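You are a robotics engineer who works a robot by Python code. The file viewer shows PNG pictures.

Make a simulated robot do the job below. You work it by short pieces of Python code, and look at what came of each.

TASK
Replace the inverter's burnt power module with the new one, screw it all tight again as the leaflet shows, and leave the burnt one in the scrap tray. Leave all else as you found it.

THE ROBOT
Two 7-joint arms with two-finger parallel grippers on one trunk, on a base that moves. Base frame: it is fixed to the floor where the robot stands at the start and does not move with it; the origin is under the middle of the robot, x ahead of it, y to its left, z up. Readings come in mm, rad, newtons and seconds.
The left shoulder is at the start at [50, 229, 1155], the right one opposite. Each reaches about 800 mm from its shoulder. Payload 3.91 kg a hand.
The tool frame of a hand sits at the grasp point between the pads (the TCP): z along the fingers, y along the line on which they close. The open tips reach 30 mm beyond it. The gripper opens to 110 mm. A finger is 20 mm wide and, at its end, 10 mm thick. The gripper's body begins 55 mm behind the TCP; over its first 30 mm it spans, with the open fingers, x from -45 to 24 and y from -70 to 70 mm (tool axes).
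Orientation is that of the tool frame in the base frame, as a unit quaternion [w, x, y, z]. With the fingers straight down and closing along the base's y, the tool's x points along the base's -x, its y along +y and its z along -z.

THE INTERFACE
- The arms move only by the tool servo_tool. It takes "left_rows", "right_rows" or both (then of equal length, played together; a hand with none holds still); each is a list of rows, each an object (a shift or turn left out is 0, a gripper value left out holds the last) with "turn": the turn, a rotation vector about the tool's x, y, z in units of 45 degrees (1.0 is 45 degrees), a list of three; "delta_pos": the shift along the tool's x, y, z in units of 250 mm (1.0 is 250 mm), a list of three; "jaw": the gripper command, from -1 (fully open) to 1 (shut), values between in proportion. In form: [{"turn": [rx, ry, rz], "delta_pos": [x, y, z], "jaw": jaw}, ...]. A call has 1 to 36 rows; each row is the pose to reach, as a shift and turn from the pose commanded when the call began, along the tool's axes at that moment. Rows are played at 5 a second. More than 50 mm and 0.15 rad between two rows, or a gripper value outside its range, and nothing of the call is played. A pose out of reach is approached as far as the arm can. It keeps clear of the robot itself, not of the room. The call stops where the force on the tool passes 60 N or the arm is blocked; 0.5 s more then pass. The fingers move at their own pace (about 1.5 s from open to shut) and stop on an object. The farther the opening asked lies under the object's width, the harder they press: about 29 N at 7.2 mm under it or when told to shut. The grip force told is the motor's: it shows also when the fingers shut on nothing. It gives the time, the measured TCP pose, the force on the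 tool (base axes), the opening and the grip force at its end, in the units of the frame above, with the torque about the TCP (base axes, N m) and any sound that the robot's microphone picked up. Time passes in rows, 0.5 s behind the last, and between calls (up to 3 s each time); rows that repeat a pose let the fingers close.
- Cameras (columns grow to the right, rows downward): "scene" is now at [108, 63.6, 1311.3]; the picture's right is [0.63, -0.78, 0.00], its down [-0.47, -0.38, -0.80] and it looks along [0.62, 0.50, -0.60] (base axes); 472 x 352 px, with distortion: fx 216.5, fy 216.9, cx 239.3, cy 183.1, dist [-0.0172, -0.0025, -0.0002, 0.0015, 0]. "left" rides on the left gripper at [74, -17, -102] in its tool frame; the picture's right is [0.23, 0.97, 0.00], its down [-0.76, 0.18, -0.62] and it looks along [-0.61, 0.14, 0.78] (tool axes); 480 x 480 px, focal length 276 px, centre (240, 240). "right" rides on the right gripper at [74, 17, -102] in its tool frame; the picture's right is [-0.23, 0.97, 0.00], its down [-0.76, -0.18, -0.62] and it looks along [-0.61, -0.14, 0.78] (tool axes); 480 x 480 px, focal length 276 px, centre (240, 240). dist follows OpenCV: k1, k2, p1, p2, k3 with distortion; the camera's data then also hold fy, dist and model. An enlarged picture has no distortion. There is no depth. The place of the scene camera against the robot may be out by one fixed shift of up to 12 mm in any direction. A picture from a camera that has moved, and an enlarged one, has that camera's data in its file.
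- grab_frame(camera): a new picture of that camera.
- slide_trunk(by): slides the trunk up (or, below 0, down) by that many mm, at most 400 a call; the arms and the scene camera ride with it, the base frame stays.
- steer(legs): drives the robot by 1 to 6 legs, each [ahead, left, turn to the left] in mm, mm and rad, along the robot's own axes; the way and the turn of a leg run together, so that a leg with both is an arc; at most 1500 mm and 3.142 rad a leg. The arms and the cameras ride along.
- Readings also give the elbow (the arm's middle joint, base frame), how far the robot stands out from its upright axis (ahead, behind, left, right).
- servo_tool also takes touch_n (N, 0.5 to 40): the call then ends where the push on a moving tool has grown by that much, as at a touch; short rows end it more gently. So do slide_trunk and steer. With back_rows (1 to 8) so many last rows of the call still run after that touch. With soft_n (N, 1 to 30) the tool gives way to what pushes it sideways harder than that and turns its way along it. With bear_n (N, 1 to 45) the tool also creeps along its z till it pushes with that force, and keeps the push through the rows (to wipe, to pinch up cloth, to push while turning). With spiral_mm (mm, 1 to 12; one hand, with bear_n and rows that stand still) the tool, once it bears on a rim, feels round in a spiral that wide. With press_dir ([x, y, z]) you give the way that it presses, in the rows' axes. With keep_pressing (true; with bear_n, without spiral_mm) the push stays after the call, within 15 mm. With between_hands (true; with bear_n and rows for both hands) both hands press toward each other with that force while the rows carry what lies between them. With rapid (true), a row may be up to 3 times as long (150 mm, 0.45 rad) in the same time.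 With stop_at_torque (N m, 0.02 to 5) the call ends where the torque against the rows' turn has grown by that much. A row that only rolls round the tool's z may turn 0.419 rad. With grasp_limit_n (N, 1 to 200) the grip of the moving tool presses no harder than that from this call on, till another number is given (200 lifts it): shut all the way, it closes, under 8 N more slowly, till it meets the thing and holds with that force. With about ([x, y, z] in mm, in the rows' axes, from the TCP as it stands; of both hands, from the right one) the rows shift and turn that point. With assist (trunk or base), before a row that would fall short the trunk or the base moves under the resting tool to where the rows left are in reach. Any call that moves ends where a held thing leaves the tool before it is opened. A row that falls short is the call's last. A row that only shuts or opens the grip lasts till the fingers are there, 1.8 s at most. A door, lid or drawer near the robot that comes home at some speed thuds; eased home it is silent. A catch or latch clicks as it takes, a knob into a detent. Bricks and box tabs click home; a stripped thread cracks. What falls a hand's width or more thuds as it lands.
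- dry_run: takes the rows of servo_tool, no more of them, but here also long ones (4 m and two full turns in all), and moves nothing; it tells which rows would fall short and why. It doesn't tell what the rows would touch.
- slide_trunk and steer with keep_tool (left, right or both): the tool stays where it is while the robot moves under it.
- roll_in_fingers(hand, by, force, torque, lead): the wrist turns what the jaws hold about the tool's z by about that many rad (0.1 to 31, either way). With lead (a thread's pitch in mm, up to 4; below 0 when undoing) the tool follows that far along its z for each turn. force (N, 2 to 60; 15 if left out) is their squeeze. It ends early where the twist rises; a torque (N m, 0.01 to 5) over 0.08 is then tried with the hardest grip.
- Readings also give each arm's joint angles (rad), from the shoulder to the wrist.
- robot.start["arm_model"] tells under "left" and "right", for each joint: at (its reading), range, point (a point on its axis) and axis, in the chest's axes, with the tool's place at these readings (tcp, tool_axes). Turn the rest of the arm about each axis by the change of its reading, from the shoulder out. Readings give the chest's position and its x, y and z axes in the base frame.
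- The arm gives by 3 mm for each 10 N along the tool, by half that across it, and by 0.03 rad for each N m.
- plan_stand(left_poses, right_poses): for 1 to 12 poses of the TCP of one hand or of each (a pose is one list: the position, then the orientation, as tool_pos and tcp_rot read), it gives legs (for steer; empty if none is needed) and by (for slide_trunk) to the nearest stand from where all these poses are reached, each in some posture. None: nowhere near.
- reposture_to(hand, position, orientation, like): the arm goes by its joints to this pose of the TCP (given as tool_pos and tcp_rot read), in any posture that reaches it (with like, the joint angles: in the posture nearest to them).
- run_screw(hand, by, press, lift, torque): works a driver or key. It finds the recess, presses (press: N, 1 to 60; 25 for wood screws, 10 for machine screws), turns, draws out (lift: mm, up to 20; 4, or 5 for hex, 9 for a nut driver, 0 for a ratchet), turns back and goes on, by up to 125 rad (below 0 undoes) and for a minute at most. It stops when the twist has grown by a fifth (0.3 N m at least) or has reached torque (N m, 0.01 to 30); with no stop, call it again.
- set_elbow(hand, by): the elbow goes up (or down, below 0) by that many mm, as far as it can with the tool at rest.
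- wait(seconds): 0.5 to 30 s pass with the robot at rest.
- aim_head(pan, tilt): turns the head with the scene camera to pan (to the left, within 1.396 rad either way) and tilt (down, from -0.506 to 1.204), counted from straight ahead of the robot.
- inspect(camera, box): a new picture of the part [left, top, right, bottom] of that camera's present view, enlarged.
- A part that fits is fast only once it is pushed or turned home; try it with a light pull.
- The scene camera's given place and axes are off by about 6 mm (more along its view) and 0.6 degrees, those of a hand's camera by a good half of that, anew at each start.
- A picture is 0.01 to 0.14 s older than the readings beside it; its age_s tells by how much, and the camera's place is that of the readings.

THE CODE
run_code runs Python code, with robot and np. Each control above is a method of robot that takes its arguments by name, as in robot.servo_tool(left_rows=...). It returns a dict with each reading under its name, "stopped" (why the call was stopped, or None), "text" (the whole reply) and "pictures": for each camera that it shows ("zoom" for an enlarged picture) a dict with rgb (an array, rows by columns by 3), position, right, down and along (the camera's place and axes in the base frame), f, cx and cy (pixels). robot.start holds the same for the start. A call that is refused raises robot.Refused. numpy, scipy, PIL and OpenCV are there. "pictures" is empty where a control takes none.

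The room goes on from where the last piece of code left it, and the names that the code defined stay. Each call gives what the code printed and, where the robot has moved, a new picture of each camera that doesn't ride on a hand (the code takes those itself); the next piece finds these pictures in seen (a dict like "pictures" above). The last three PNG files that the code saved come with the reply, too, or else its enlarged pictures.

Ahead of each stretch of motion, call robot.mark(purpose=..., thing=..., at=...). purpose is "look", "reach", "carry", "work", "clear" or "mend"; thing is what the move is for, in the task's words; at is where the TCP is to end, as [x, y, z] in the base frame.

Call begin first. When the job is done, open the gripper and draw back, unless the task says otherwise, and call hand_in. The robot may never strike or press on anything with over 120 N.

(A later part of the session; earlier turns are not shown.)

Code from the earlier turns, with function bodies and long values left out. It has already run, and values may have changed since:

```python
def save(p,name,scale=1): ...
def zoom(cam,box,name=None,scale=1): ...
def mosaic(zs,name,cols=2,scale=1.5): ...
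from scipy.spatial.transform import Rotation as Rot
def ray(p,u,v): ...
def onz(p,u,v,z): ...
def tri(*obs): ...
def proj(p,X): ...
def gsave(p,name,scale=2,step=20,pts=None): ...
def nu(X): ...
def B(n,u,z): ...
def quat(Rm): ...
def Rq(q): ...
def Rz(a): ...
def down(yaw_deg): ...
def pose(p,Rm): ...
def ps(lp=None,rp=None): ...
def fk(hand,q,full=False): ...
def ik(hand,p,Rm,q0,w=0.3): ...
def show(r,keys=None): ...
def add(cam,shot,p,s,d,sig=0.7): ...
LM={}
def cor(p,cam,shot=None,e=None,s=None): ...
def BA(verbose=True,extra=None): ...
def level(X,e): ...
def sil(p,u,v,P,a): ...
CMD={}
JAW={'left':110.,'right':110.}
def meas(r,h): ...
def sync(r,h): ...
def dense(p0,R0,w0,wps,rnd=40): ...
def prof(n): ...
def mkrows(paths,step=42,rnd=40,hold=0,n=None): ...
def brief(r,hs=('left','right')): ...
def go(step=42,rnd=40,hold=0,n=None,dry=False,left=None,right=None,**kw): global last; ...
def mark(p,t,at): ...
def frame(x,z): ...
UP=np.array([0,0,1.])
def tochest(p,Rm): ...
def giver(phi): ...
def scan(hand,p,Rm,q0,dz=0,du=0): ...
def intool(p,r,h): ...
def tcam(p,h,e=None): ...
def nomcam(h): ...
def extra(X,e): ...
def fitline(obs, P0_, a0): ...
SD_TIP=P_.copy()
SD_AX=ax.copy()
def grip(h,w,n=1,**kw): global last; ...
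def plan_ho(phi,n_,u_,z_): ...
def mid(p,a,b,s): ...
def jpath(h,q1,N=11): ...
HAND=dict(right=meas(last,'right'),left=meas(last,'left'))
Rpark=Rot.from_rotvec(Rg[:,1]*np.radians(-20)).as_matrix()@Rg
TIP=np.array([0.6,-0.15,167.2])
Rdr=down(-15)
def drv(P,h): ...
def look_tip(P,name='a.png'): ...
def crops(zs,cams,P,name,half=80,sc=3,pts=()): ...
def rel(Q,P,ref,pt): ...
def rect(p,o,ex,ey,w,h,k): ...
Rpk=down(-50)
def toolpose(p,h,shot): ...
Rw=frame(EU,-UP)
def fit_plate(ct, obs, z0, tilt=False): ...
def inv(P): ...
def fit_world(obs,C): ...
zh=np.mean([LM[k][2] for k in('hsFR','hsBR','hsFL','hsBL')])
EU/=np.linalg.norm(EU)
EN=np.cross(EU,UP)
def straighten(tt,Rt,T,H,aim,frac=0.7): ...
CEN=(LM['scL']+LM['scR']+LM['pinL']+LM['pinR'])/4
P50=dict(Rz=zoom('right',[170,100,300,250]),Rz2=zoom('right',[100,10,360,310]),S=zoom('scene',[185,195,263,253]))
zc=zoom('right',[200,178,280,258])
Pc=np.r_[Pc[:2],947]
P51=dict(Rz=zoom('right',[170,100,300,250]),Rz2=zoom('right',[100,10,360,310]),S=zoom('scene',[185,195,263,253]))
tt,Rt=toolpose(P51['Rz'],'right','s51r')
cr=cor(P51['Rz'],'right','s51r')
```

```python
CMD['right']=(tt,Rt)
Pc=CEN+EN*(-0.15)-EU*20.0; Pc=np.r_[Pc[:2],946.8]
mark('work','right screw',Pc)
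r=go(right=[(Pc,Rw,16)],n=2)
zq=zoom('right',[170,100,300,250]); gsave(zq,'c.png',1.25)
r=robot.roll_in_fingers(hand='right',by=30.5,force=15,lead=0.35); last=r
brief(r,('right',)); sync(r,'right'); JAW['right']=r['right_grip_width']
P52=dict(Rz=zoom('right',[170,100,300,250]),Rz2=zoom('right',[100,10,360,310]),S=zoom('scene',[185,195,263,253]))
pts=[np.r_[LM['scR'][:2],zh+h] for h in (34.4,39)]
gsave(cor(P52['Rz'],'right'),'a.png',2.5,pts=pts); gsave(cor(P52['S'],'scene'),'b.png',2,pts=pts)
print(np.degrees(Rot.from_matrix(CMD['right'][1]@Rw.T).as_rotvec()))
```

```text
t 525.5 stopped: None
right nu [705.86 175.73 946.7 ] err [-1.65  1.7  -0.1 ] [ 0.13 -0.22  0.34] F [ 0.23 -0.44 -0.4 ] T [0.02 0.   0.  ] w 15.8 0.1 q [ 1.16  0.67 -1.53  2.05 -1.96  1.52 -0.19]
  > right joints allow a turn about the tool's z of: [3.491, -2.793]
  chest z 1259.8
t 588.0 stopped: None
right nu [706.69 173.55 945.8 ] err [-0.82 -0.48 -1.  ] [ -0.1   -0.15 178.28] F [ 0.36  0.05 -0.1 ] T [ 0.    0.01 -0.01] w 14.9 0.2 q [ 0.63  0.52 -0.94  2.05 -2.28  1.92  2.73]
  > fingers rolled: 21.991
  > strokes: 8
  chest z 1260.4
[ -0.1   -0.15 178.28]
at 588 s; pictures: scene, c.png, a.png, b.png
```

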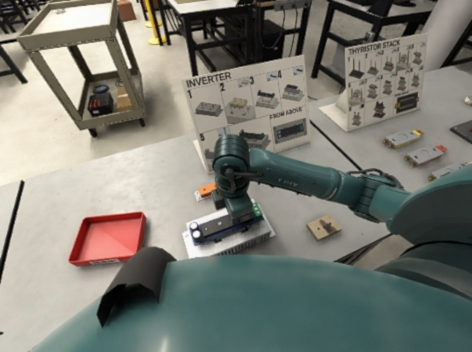

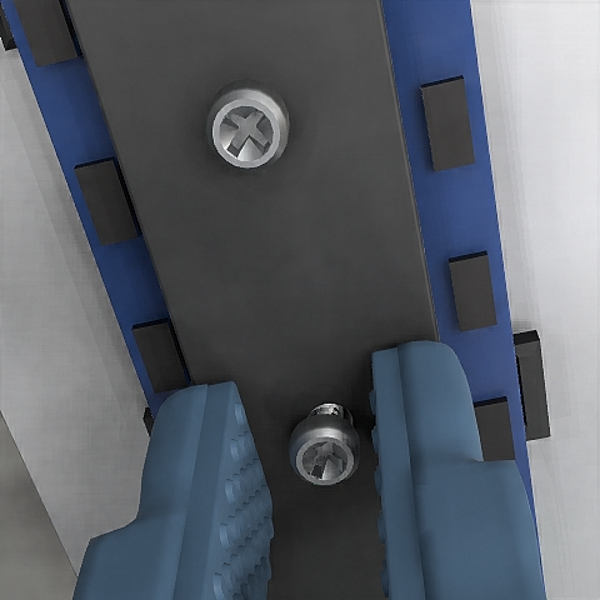

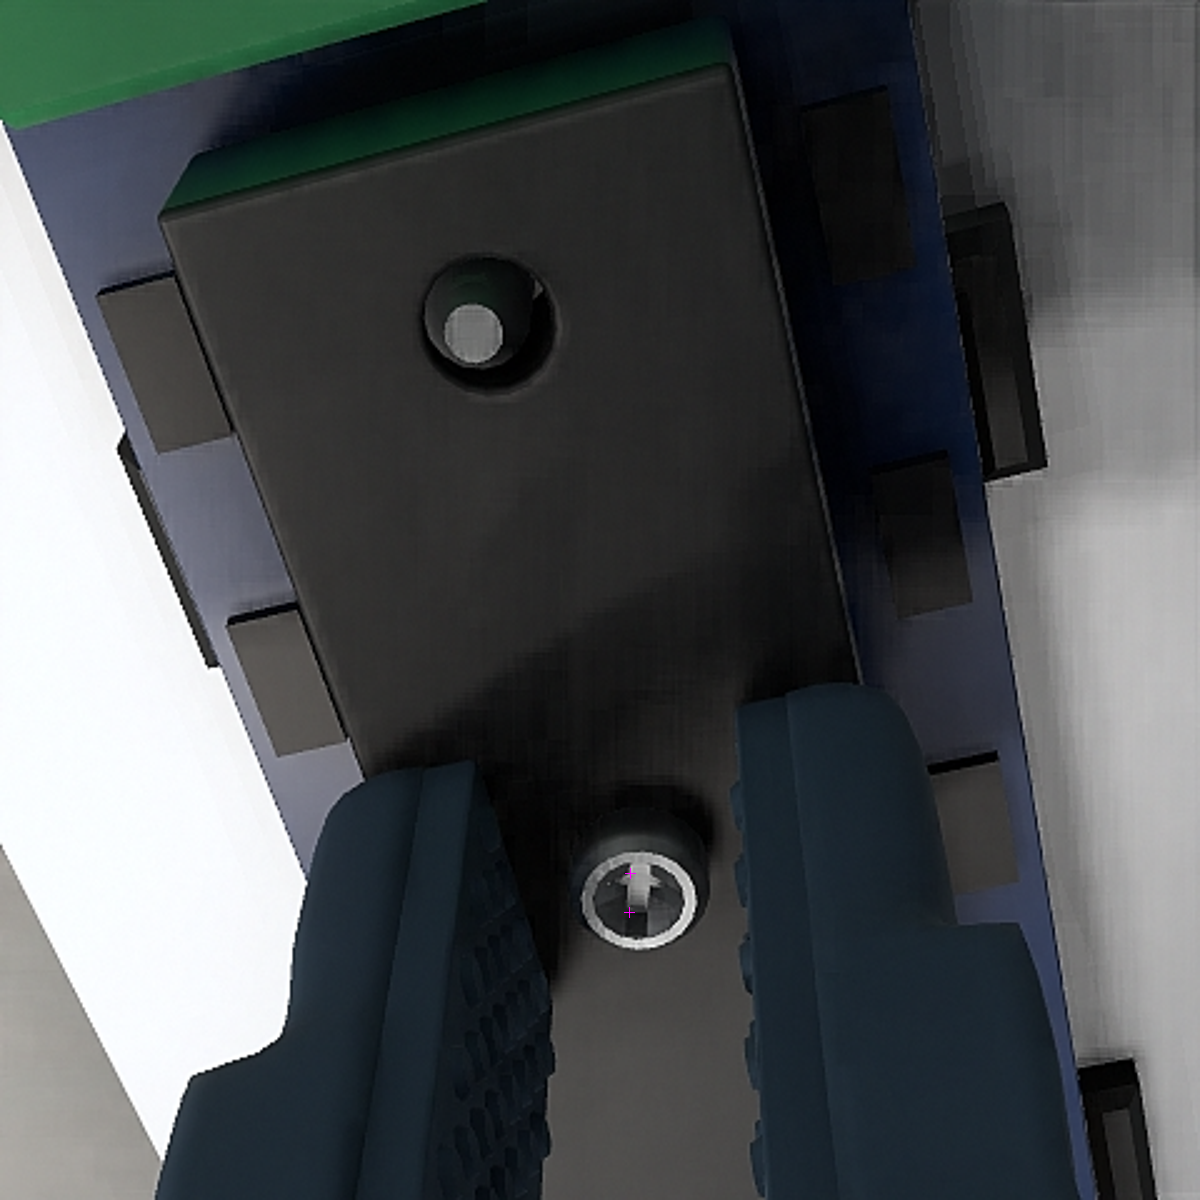

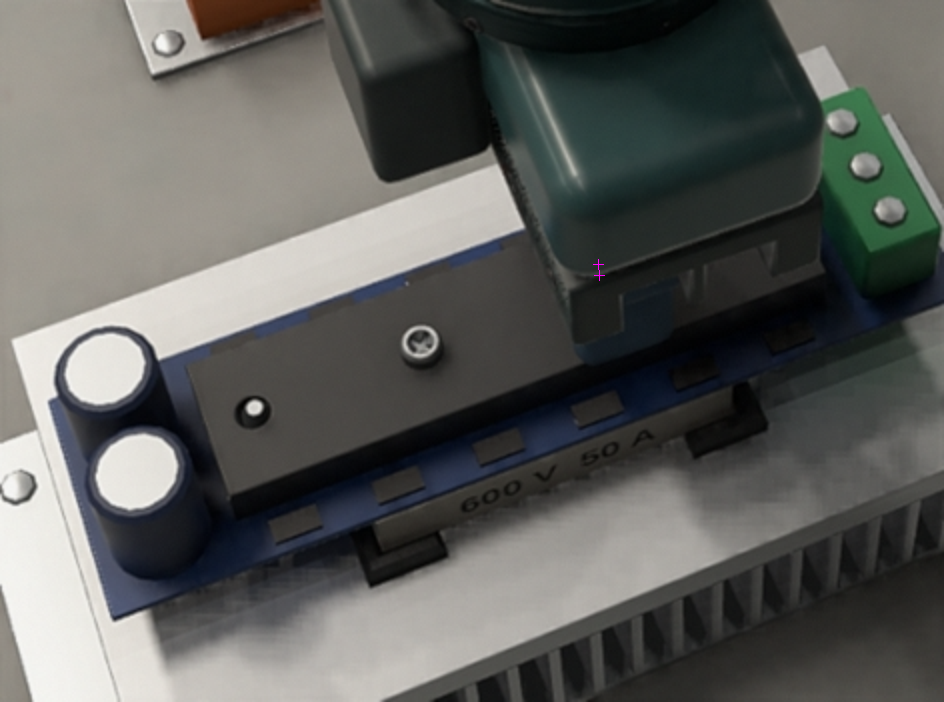

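```python
print([l for l in last['text'].split('\n') if not l.startswith(('left','right'))])
mark('work','right screw',CMD['right'][0])
r=robot.roll_in_fingers(hand='right',by=9.4,force=15,lead=0.2); last=r
brief(r,('right',)); sync(r,'right'); JAW['right']=r['right_grip_width']
P53=dict(Rz=zoom('right',[170,100,300,250]),Rz2=zoom('right',[100,10,360,310]),S=zoom('scene',[185,195,263,253]))
gsave(cor(P53['Rz'],'right'),'a.png',2.5,pts=pts); gsave(cor(P53['Rz2'],'right'),'b.png',3,pts=[LM[k] for k in('pinL','pinR','hsBL','hsFL','hsBR','hsFR','scL3')])
print(np.degrees(Rot.from_matrix(CMD['right'][1]@Rw.T).as_rotvec()))
```

```text
['time: 588.0', 'trunk travel left (down, up): [-480.0, 23.0]', 'robot x, y, heading: [185.9, 420.0, 0.433]', 'stands out: [416.0, 295.0, 603.0, 438.0]', 'chest position: [184.1, 421.3, 1260.4]', 'chest axes: [[0.9084, 0.4182, 0.0], [-0.4182, 0.9084, -0.0001], [0.0, 0.0001, 1.0]]', 'head pan, tilt: [-0.398, 0.899]', 'fingers rolled: 21.991', 'strokes: 8']
t 620.2 stopped: None
right nu [706.6  173.37 945.9 ] err [-0.09 -0.18  0.1 ] [-0.41 -0.41  0.98] F [-0.63  0.53  0.2 ] T [-0.03  0.01 -0.02] w 14.9 0.1 q [ 0.62  0.5  -0.92  2.05 -2.3   1.94  2.71]
  > fingers rolled: 9.407
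  > strokes: 4
  chest z 1260.7
[ -0.75   0.48 179.26]
at 620 s; pictures: scene, a.png, b.png
```

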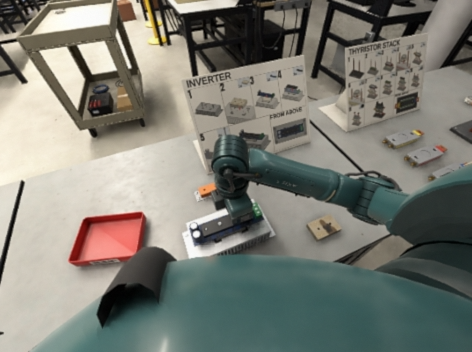

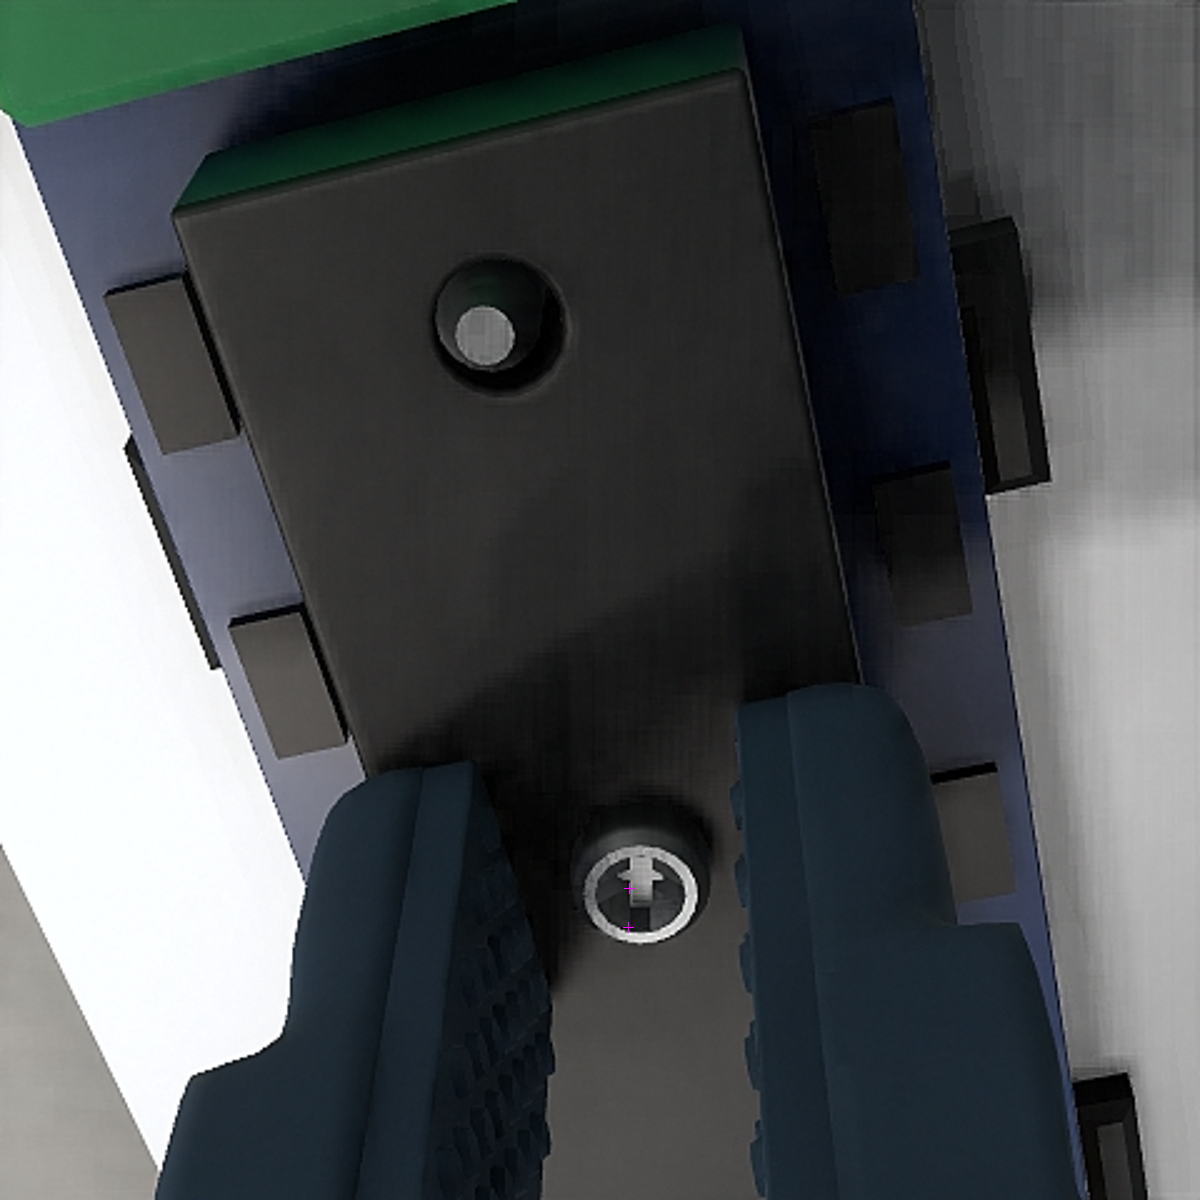

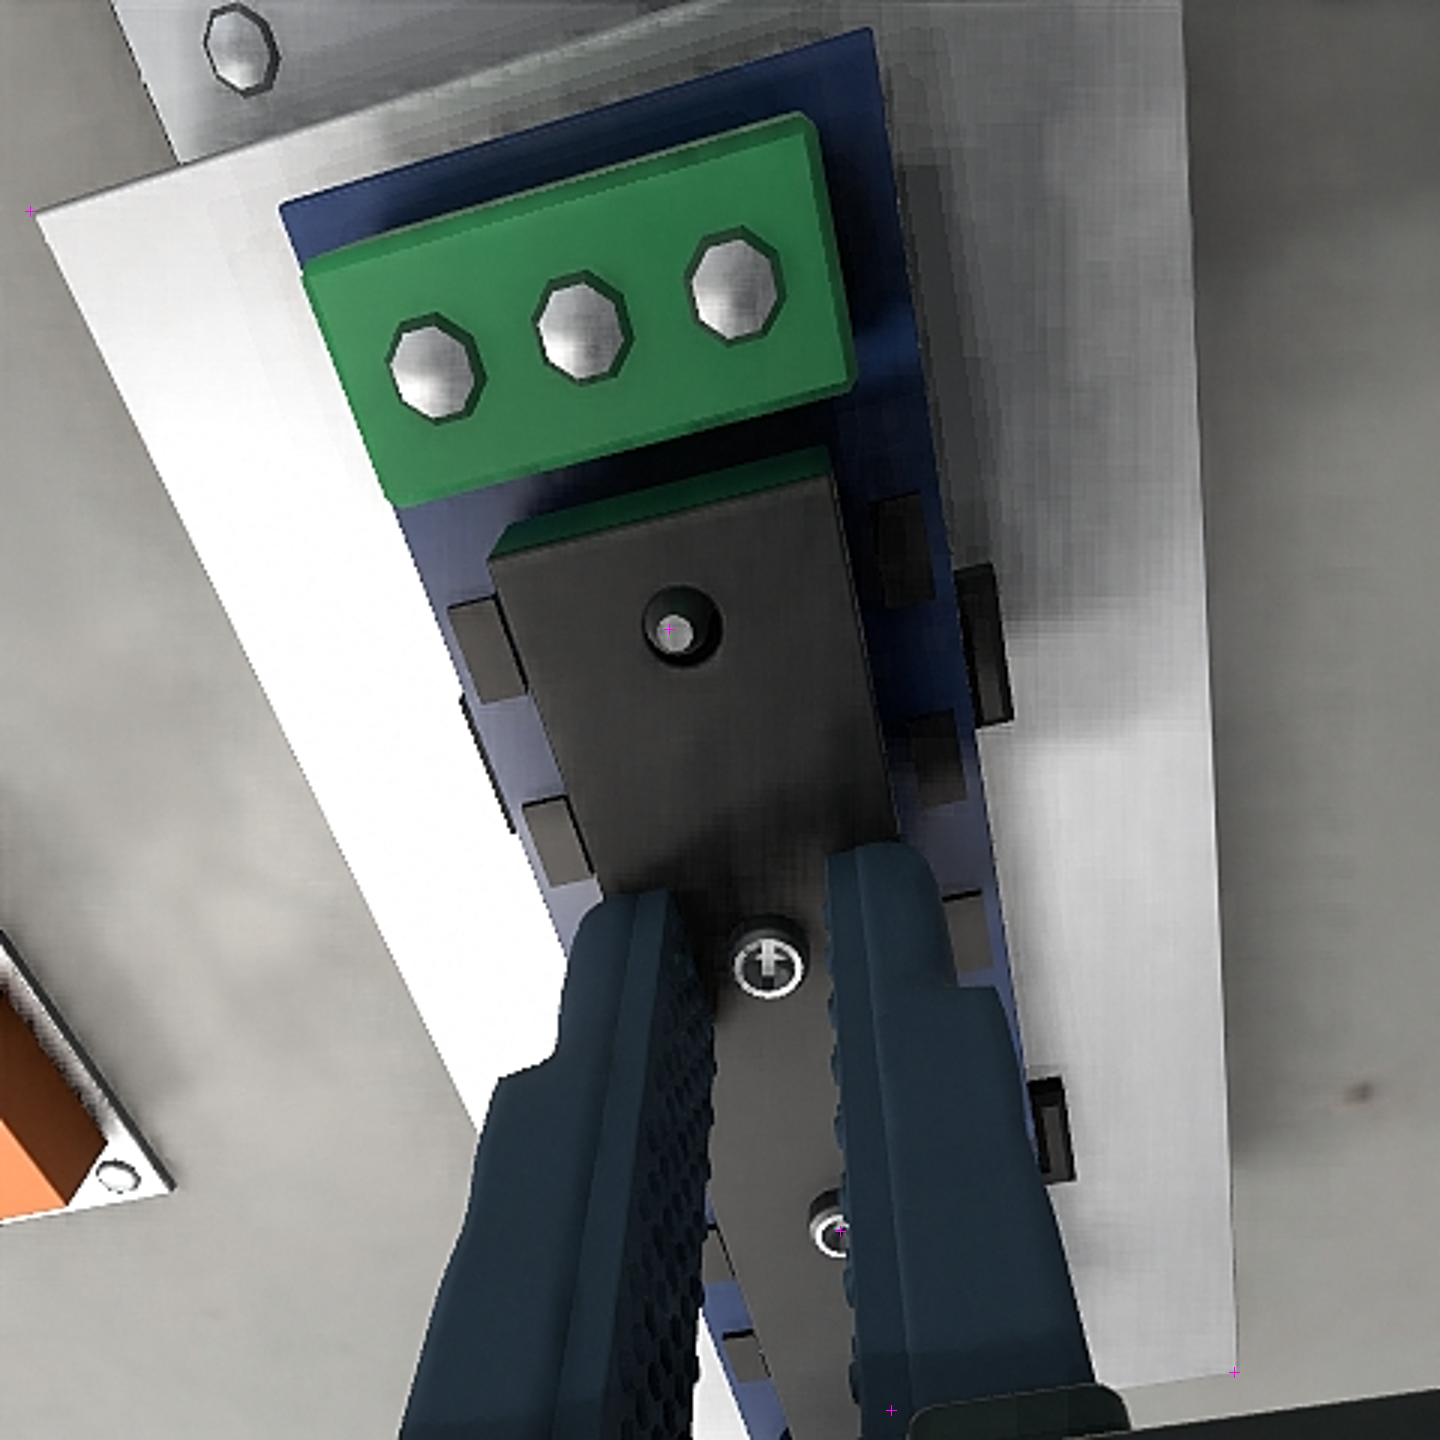

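```python
add('right','s53r',P53['Rz2'],3,{'pinR':(674,634),'hsBR':(37,217),'hsFL':(1238,1374),'scL3':(838,1232)})
BA(extra=extra,verbose=False)
tt,Rt=toolpose(P53['Rz'],'right','s53r'); print('tcp cam',nu(tt),inv(tt))
cr=cor(P53['Rz'],'right','s53r')
for hh in (34.4,35,36): print(hh,inv(onz(cr,640/2.5,893/2.5,zh+hh)))
print({k:(v if not hasattr(v,'shape') else v.round(2)) for k,v in HAND.items()})
print('Rpark',np.array([nu(Rpark[:,i]) for i in range(3)]).T)
print(nu(SD_TIP),nu(SD_AX))
```

```text
tcp cam [707.17 173.85 944.9 ] [ -0.48 -20.19  59.67]
34.4 [ -0.31 -19.87  34.4 ]
35 [ -0.4  -20.23  35.  ]
36 [ -0.56 -20.83  36.  ]
{'right': (array([ 485.7,  575.4, 1107.4]), array([[-0.  ,  0.98, -0.19],
       [-0.01,  0.19,  0.98],
       [ 1.  ,  0.  ,  0.01]])), 'left': (array([ 485.1,  591.5, 1121.8]), array([[-0.98, -0.19, -0.02],
       [-0.19,  0.98, -0.  ],
       [ 0.02, -0.  , -1.  ]]))}
Rpark [[ 0.09  0.97  0.24]
 [ 0.33 -0.26  0.91]
 [ 0.94 -0.   -0.34]]
[ 565.72 -257.58  848.08] [0.99 0.14 0.06]
at 620 s; pictures: none, as the robot has not moved
```

```python
CMD['right']=(tt,Rt)
def yaw(R,d): return Rot.from_rotvec(UP*np.radians(d)).as_matrix()@R
def slerp(Ra,Rb,t): return Ra@Rot.from_rotvec(t*Rot.from_matrix(Ra.T@Rb).as_rotvec()).as_matrix()
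p0,R0=CMD['right']
Ry=yaw(Rw,-95)
wayR=[(p0+UP*32,R0,15),(B(695,110,1005),Ry,40),(B(680,50,1015),slerp(Ry,Rpark,.55),60),(B(670,10,1010),Rpark,66)]
r=go(right=wayR,dry=True,n=30)
print(nu(CMD['left'][0]),JAW['left'],np.degrees(Rot.from_matrix(CMD['left'][1]@Rpk.T).as_rotvec()))
PL=drv(LM['scL3'],7); print(nu(PL))
wayL=[(B(690,330,1135),Rdr,0),(PL+UP*35,Rdr,0),(PL,Rdr,0)]
r=go(left=wayL,dry=True,n=20)
```

```text
30 rows: every row is in reach
[ 640.  640. 1135.] 0.0 [ 0.  0. -0.]
[ 708.98  213.8  1093.87]
20 rows: left hand would fall short: row 17, 18, 19, 20 (row 17: the arm would meet the other arm; short by 16.0 mm and 0.0 rad; the last pose is in reach with the trunk moved by -150.0 mm; with assist the robot looks for a place from which the rows are in reach)
at 620 s; pictures: scene
```

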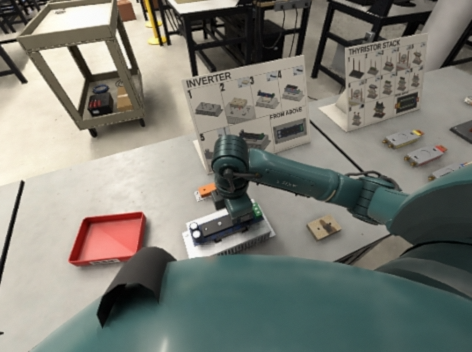

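```python
r=go(right=wayR,left=wayL,dry=True,n=30)
Pgv,Rgv=HAND['right']
Rsd=frame(SD_AX,-UP); Psd=SD_TIP+154*SD_AX; Psd=np.r_[Psd[:2],873]
print(nu(Psd),np.degrees(Rot.from_matrix(Rsd@Rw.T).as_rotvec()))
def longdry(h,way,show=True):
    p0,R0=CMD[h]; rows=[dict(delta_pos=[float(x) for x in R0.T@(p-p0)/250],turn=[float(x) for x in Rot.from_matrix(R0.T@Rm).as_rotvec()/(np.pi/4)]) for p,Rm,*_ in way]
    r=robot.dry_run(**{h+'_rows':rows}); print(len(rows),r['text']); return r
seq=wayR+[(B(670,200,1107),Rgv),(Pgv,Rgv),(B(670,200,1107),Rgv),(B(690,50,1080),slerp(Rgv,Rsd,.33)),(B(705,-100,1030),slerp(Rgv,Rsd,.66)),(Psd+UP*80,Rsd),(Psd,Rsd),(Psd+UP*60,Rsd),(B(612,-57,930),Rw),(B(612,-57,873),Rw),(B(612,-57,1000),Rw),(B(700,200,1000),Rw),(B(790,460,960),Rw),(B(790,460,880),Rw)]
r=longdry('right',seq)
print({k:v for k,v in r.items() if k not in('text','pictures')})
```

```text
30 rows: every row is in reach
[ 717.93 -236.23  873.  ] [  3.69  -1.04 -80.66]
18 right hand would fall short: row 13, 14, 15, 16, 17, 18 (row 13: joint 6, 7 at its end (1 is at the shoulder); short by 74.0 mm and 1.71 rad; another posture of the arm reaches the last pose; with assist the robot looks for a place from which the rows are in reach)
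{'stopped': None, 'right hand would fall short': 'row 13, 14, 15, 16, 17, 18 (row 13: joint 6, 7 at its end (1 is at the shoulder); short by 74.0 mm and 1.71 rad; another posture of the arm reaches the last pose; with assist the robot looks for a place from which the rows are in reach)'}
at 620 s; pictures: scene
```

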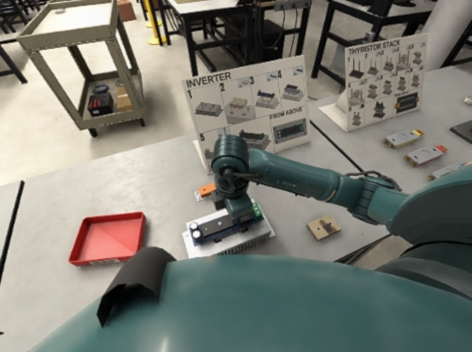

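```python
mark('carry','screwdriver',PL)
r=go(right=wayR,left=wayL,step=38,hold=1)
Pn=LM['scL3']
Z=look_tip(Pn)
tipP=meas(last,'left')[0]+meas(last,'left')[1]@TIP
print('tip by reading',nu(tipP-Pn))
Q=crops(Z,('right','scene','left'),Pn+UP*4,'a.png',half=80,sc=3,pts=[Pn,tipP])
```

```text
t 627.0 stopped: None
left nu [ 709.75  214.19 1093.8 ] err [ 0.77  0.39 -0.07] [-0.34 -0.03  0.01] F [-0.19  0.53 -1.4 ] T [-0.    0.02  0.01] w 31.4 29.0 q [ 1.57  0.05 -1.49  1.68  1.58 -1.65  1.39]
right nu [ 671.43    9.36 1010.6 ] err [ 1.43 -0.64  0.6 ] [0.43 0.24 0.14] F [-0.71 -0.54  0.  ] T [ 0.05 -0.03  0.01] w 65.2 0.0 q [ 0.85  1.6  -1.52  1.95 -0.17  0.84 -2.1 ]
  > left joints allow a turn about the tool's z of: [4.363, -1.571]
  > right joints allow a turn about the tool's z of: [5.061, -0.873]
  chest z 1257.5
tip by reading [ 0.41 -0.55  6.93]
at 627 s; pictures: scene, a.png
```

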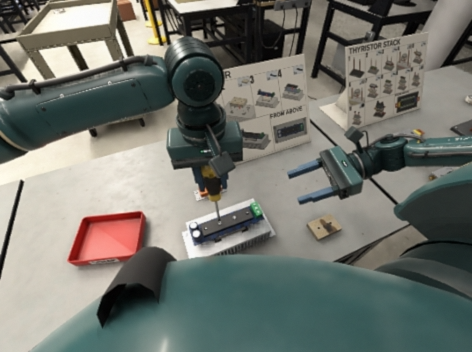

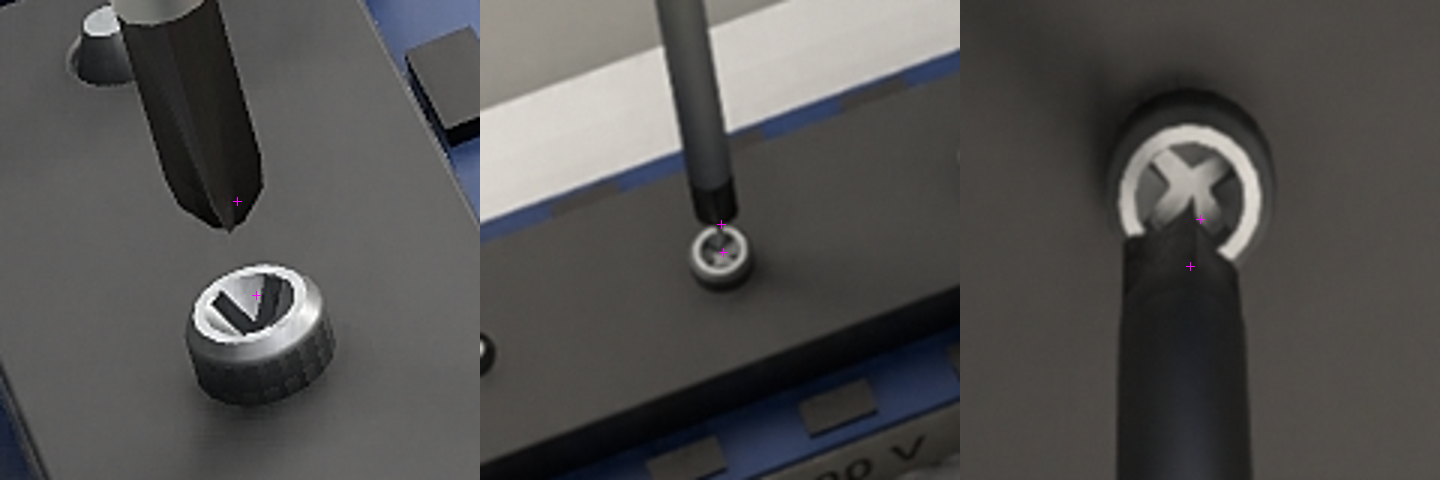

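```python
print(rel(Q,Pn,[(250,303),(720,252),(1190,196)],[(230,234),None,(1193,203)]))
print(rel(Q,Pn,[(250,303),(720,252),(1190,196)],[(230,234),(718,234),(1193,203)]))
d,_=rel(Q,Pn,[(250,303),(720,252),(1190,196)],[(230,234),None,(1193,203)]); print(nu(d))
```

```text
(array([-0.48, -0.03,  4.74]), [0.47, 0.47])
(array([-0.33, -0.16,  5.03]), [0.34, 0.34, 0.64])
[-0.45  0.19  4.74]
at 627 s; pictures: none, as the robot has not moved
```

```python
mark('work','left screw',PL-UP*7)
r=robot.run_screw(hand='left',by=14,press=10,lift=4); last=r
brief(r,('left',)); sync(r,'left')
Z=look_tip(Pn)
tipP=meas(last,'left')[0]+meas(last,'left')[1]@TIP
print('tip by reading',nu(tipP-Pn))
Q=crops(Z,('right','scene','left'),Pn+UP*4,'a.png',half=80,sc=3,pts=[Pn,tipP])
```

```text
t 651.2 stopped: the twist has grown
left nu [ 708.13  214.98 1084.1 ] err [-0.85  1.18 -9.77] [  0.16   0.02 156.7 ] F [ 0.5  -0.58  0.8 ] T [ 0.   -0.02  0.  ] w 31.4 29.1 q [ 1.52  0.05 -1.47  1.69  1.54 -1.67 -2.15]
  > turned: 2.112
  > stopped: the twist has grown
  chest z 1257.4
tip by reading [ 0.04  1.09 -2.77]
at 651 s; pictures: scene, a.png
```

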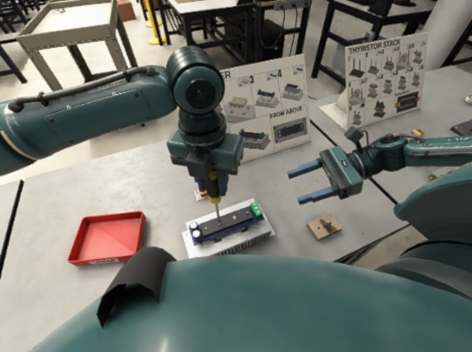

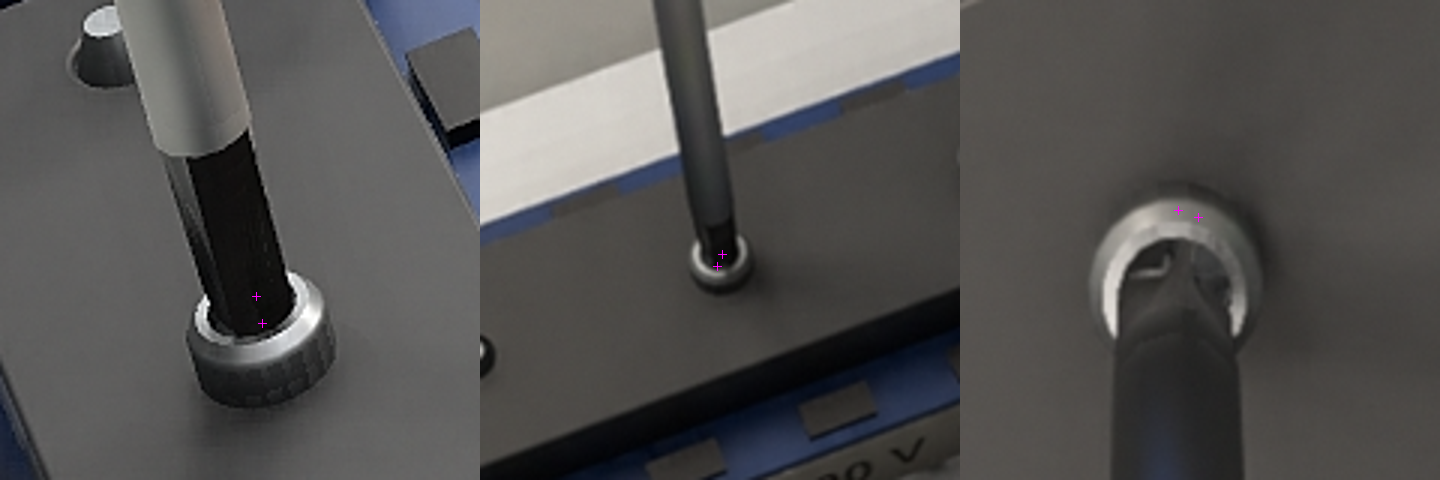

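```python
p0,R0=CMD['left']
def level_(R):
    z=R[:,2]; ax=np.cross(z,-UP); return Rot.from_rotvec(ax).as_matrix()@R
R1=level_(R0)
PnR=CEN-EN*0.3-EU*20.0; PnR=np.r_[PnR[:2],zh+34.8]
dlt=PnR-Pn
# the bit sits in the left recess now: move by the screws' spacing
p1=p0+R0@TIP+dlt+UP*8.5-R1@TIP
mark('carry','screwdriver',p1)
r=go(left=[(p0+UP*12,R0,0),(p1+UP*4,R1,0),(p1,R1,0)],step=16,rnd=6,hold=1)
Z=look_tip(PnR)
tipP=meas(last,'left')[0]+meas(last,'left')[1]@TIP
print('tip by reading',nu(tipP-PnR))
Q=crops(Z,('right','scene','left'),PnR+UP*4,'a.png',half=80,sc=3,pts=[PnR,tipP])
```

```text
t 652.4 stopped: None
left nu [ 707.38  175.21 1093.9 ] err [ 0.55 -0.17  0.94] [ 0.01  0.11 -0.  ] F [-0.85  0.3  -0.5 ] T [-0.01  0.02  0.02] w 31.4 29.3 q [ 1.54 -0.08 -1.46  1.55  1.54 -1.68 -2.16]
  > left joints allow a turn about the tool's z of: [0.698, -5.236]
  chest z 1257.5
tip by reading [0.31 1.1  6.66]
at 652 s; pictures: scene, a.png
```

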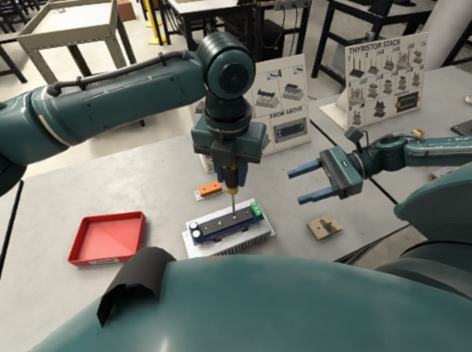

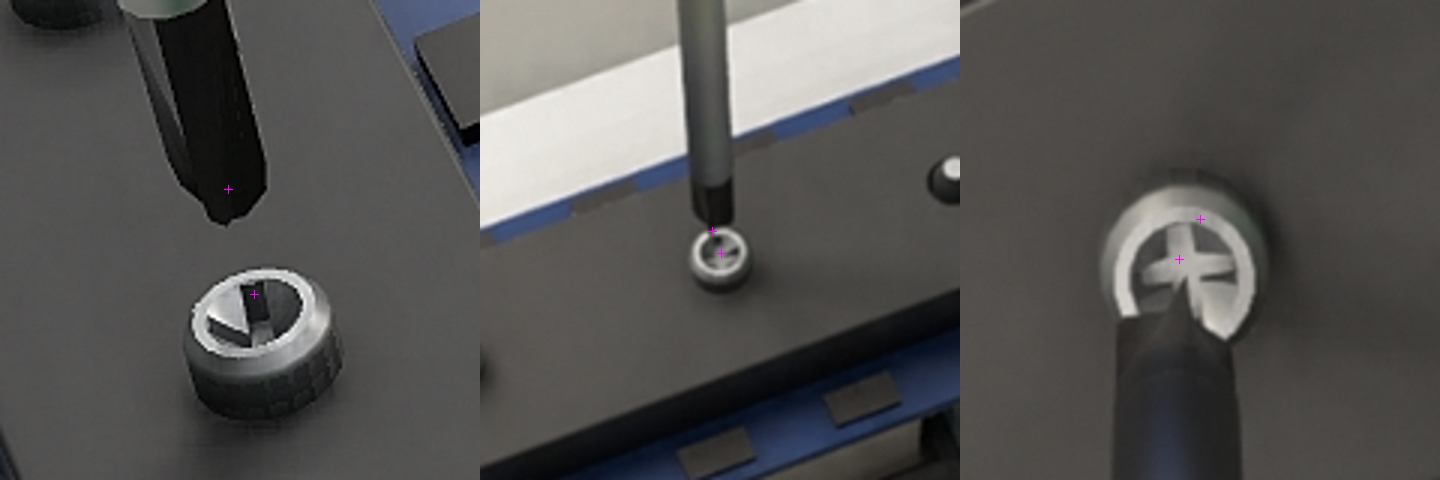

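```python
d,e=rel(Q,PnR,[(254,312),(720,253),(1184,281)],[(225,226),None,(1186,272)]); print(nu(d),e)
assert np.linalg.norm(d[:2])<1.6
mark('work','right screw',p1-UP*8)
r=robot.run_screw(hand='left',by=14,press=14,lift=4,torque=0.6); last=r
brief(r,('left',)); sync(r,'left')
Z=look_tip(PnR)
tipP=meas(last,'left')[0]+meas(last,'left')[1]@TIP
print('tip by reading',nu(tipP-PnR))
Q=crops(Z,('right','scene','left'),PnR+UP*4,'a.png',half=80,sc=3,pts=[PnR,tipP])
```

```text
[ 0.7  -0.5   6.18] [1.17, 1.17]
t 681.6 stopped: the twist has grown
left nu [ 708.16  173.83 1085.3 ] err [ 1.32 -1.54 -7.66] [ 0.07  0.68 -5.66] F [-0.27  0.35  0.2 ] T [ 0.1   0.05 -0.02] w 31.4 29.0 q [ 1.5  -0.09 -1.45  1.53  1.51 -1.7  -2.27]
  > turned: 1.972
  > stopped: the twist has grown
  chest z 1257.5
tip by reading [-0.3   0.64 -1.93]
at 682 s; pictures: scene, a.png
```

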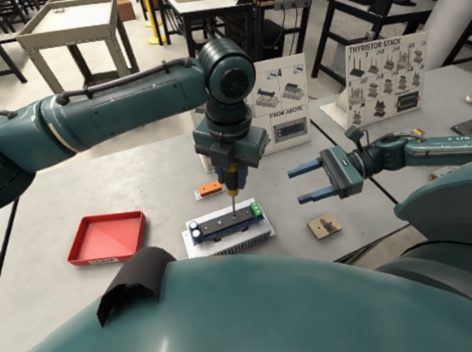

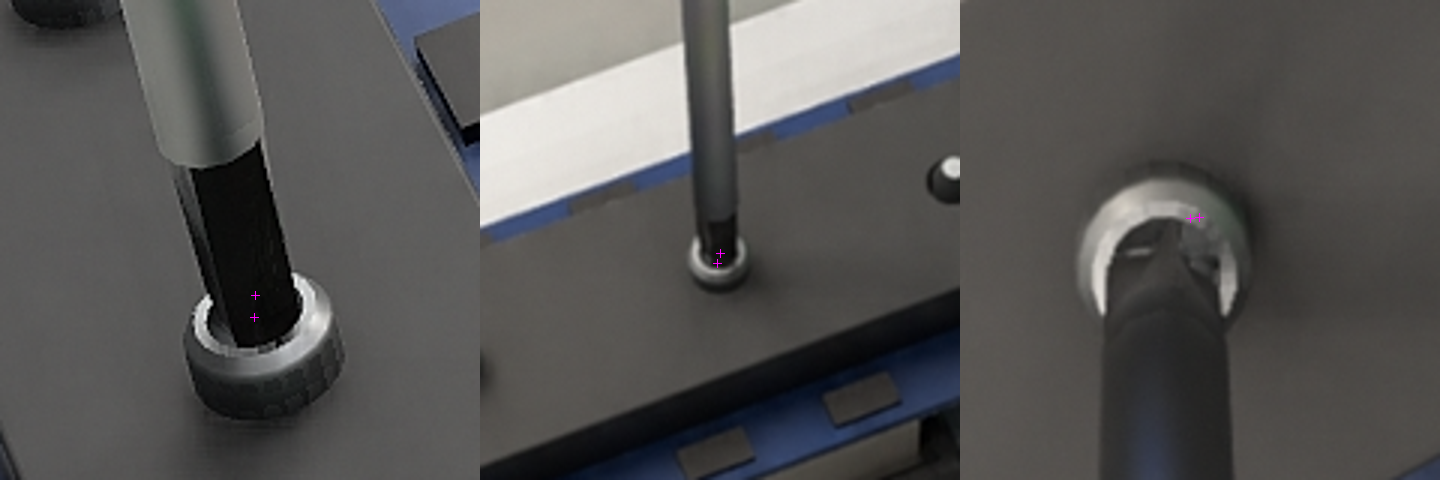

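```python
pa,Ra=meas(last,'left'); q7a=last['left_joint angles'][6]
za=zoom('left',[200,120,280,200])
mark('work','right screw',pa)
rows=[dict(turn=[0,0,0.0])]*3+[dict(turn=[0,0,0.04*k/(np.pi/4)]) for k in range(1,14)]
r=robot.servo_tool(left_rows=rows,bear_n=14,stop_at_torque=0.6); last=r
brief(r,('left',)); sync(r,'left')
pb,Rb=meas(r,'left'); print('turned',Rot.from_matrix(Ra.T@Rb).as_rotvec(),q7a-r['left_joint angles'][6])
Z=look_tip(PnR)
Q=crops(Z,('right','scene','left'),PnR+UP*4,'a.png',half=80,sc=3)
```

```text
t 683.5 stopped: stopped in row 7 (left hand): the torque grew by the amount asked; the commanded pose is now the measured one
left nu [ 707.45  173.74 1083.9 ] err [-0.71 -0.1  -1.4 ] [-0.06 -0.22 -4.09] F [-1.52 -0.38 -0.6 ] T [0.04 0.08 0.  ] w 31.4 28.8 q [ 1.5  -0.09 -1.45  1.54  1.5  -1.71 -2.34]
  > left joints allow a turn about the tool's z of: [0.524, -5.411]
  > stopped in row 7 (left hand): the torque grew by the amount asked; the commanded pose is now the measured one
  chest z 1257.6
turned [0.   0.   0.07] 0.06700000000000017
at 683 s; pictures: scene, a.png
```

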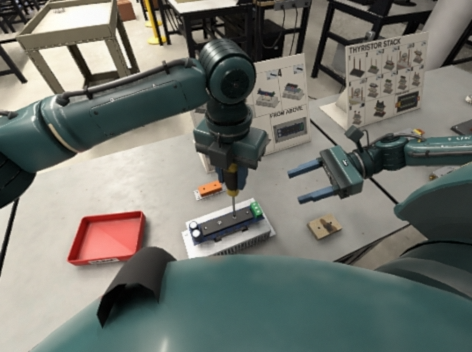

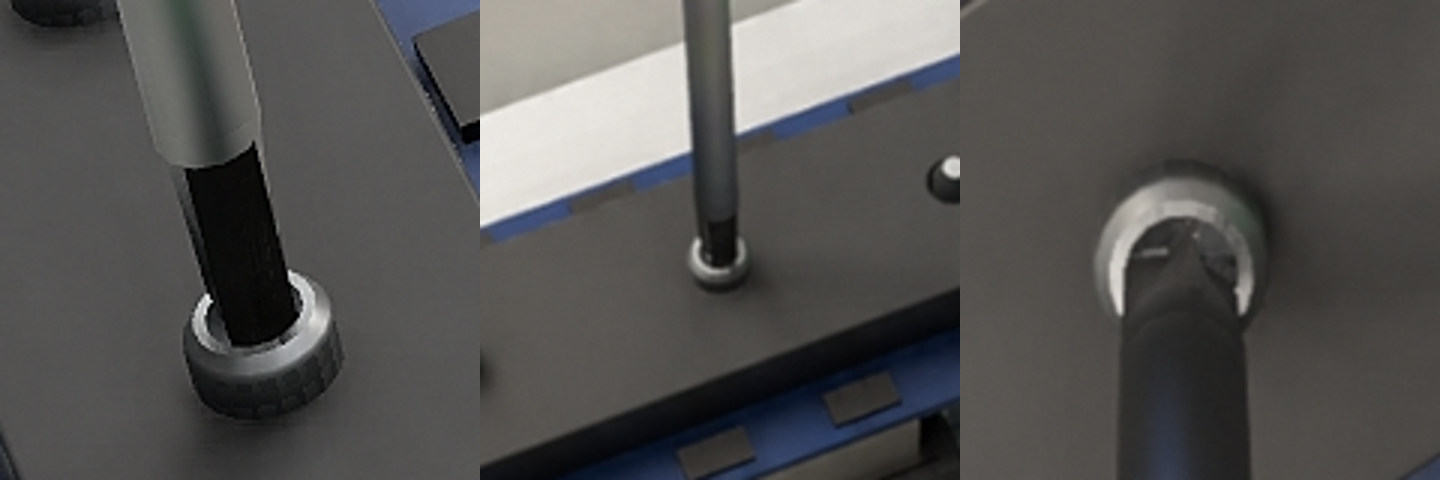

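```python
pL0,RL0=p0.copy(),R0.copy()
pc_,Rc_l=CMD['left']
RL1=level_(RL0)
tipnow=pc_+Rc_l@TIP
pL1=tipnow-dlt+UP*8-RL1@TIP
print(nu(pL1),nu(pL0))
mark('carry','screwdriver',pL1-UP*8)
r=go(left=[(pc_+UP*12,Rc_l,0),(pL1+UP*4,RL1,0),(pL1,RL1,0)],step=16,rnd=6,hold=1)
Z=look_tip(Pn)
Q=crops(Z,('right','scene','left'),Pn+UP*4,'a.png',half=80,sc=3)
```

```text
[ 707.34  214.23 1091.54] [ 708.13  214.98 1084.1 ]
t 685.4 stopped: None
left nu [ 708.27  214.8  1092.1 ] err [0.93 0.57 0.56] [-0.01 -0.11 -0.23] F [-0.17 -0.36 -1.2 ] T [-0.01 -0.03 -0.01] w 31.4 29.0 q [ 1.49  0.04 -1.42  1.69  1.51 -1.73 -2.15]
  > left joints allow a turn about the tool's z of: [0.698, -5.061]
  chest z 1257.8
at 685 s; pictures: scene, a.png
```

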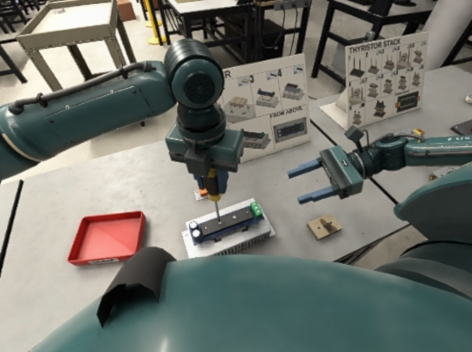

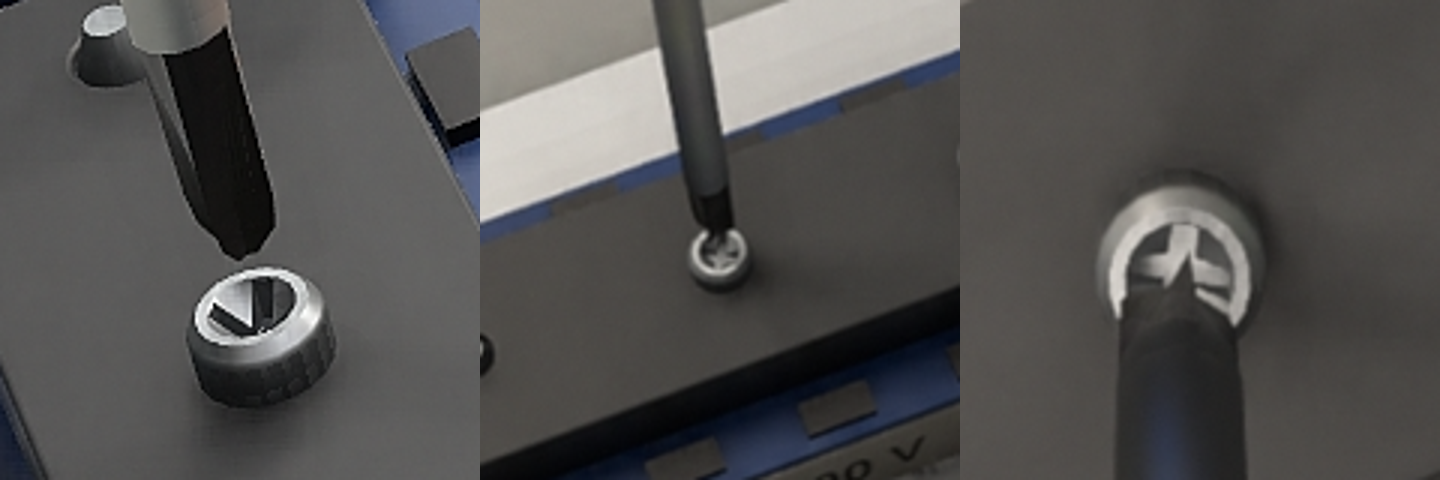

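```python
d,e=rel(Q,Pn,[(250,305),(720,252),(1181,285)],[(240,261),None,(1190,258)]); print(nu(d),e)
pc_,Rc_l=CMD['left']
pin=pc_-d-UP*3.5
mark('work','left screw',pin)
r=go(left=[(pin,Rc_l,0)],n=3,touch_n=6)
pa,Ra=meas(last,'left'); q7a=last['left_joint angles'][6]
Z=look_tip(Pn)
Q=crops(Z,('right','scene','left'),Pn+UP*4,'a.png',half=80,sc=3)
```

```text
[ 0.92 -1.03  3.46] [0.92, 0.92]
t 686.4 stopped: None
left nu [ 707.41  215.55 1084.7 ] err [0.99 0.3  0.13] [-0.16 -0.44 -0.23] F [ 0.63 -0.75  1.2 ] T [-0.11 -0.02  0.  ] w 31.4 28.8 q [ 1.48  0.05 -1.43  1.7   1.5  -1.71 -2.15]
  > left joints allow a turn about the tool's z of: [0.698, -5.061]
  chest z 1257.8
at 686 s; pictures: scene, a.png
```

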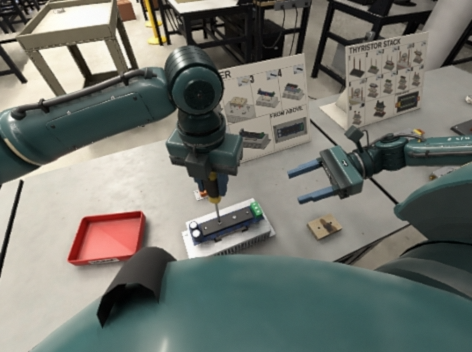

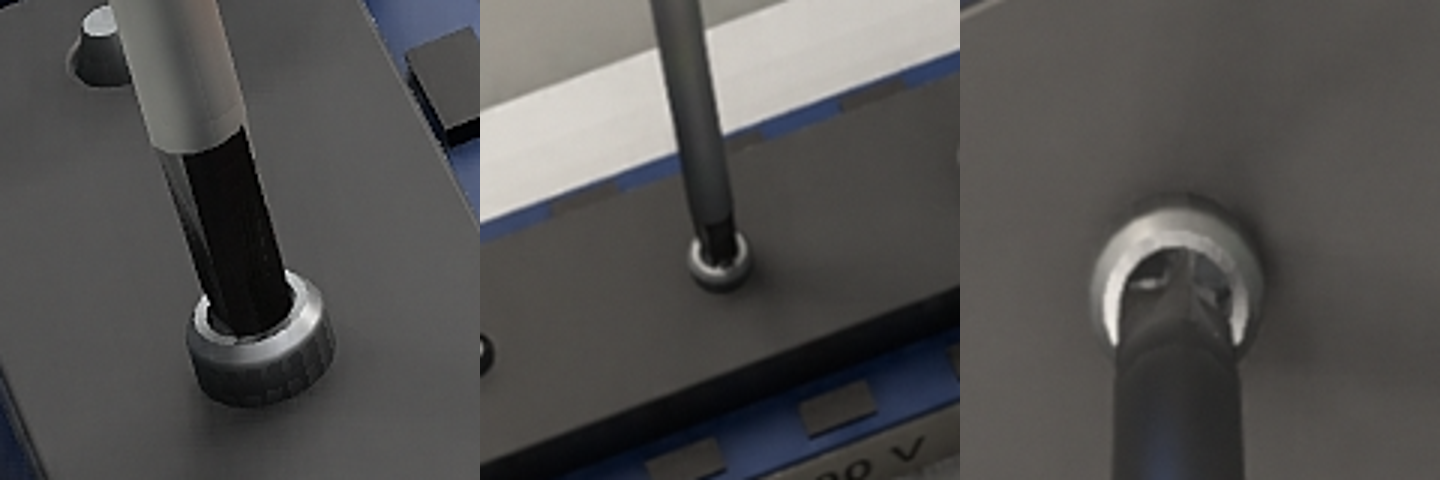

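```python
rows=[dict(turn=[0,0,0.0])]*3+[dict(turn=[0,0,0.04*k/(np.pi/4)]) for k in range(1,16)]
r=robot.servo_tool(left_rows=rows,bear_n=14,stop_at_torque=0.6); last=r
brief(r,('left',)); sync(r,'left')
pb,Rb=meas(r,'left'); print('turned',Rot.from_matrix(Ra.T@Rb).as_rotvec(),q7a-r['left_joint angles'][6])
Z=look_tip(Pn)
Q=crops(Z,('right','scene','left'),Pn+UP*4,'a.png',half=80,sc=3)
```

```text
t 688.0 stopped: stopped in row 6 (left hand): the torque grew by the amount asked; the commanded pose is now the measured one
left nu [ 707.44  216.76 1085.4 ] err [1.02 1.51 0.83] [-0.47 -0.06 -1.61] F [-0.3  -1.08 -0.1 ] T [0.06 0.03 0.  ] w 31.4 29.1 q [ 1.48  0.05 -1.42  1.7   1.5  -1.71 -2.18]
  > left joints allow a turn about the tool's z of: [0.698, -5.236]
  > stopped in row 6 (left hand): the torque grew by the amount asked; the commanded pose is now the measured one
  chest z 1257.5
turned [-0.01 -0.01  0.02] 0.03299999999999992
at 688 s; pictures: scene, a.png
```

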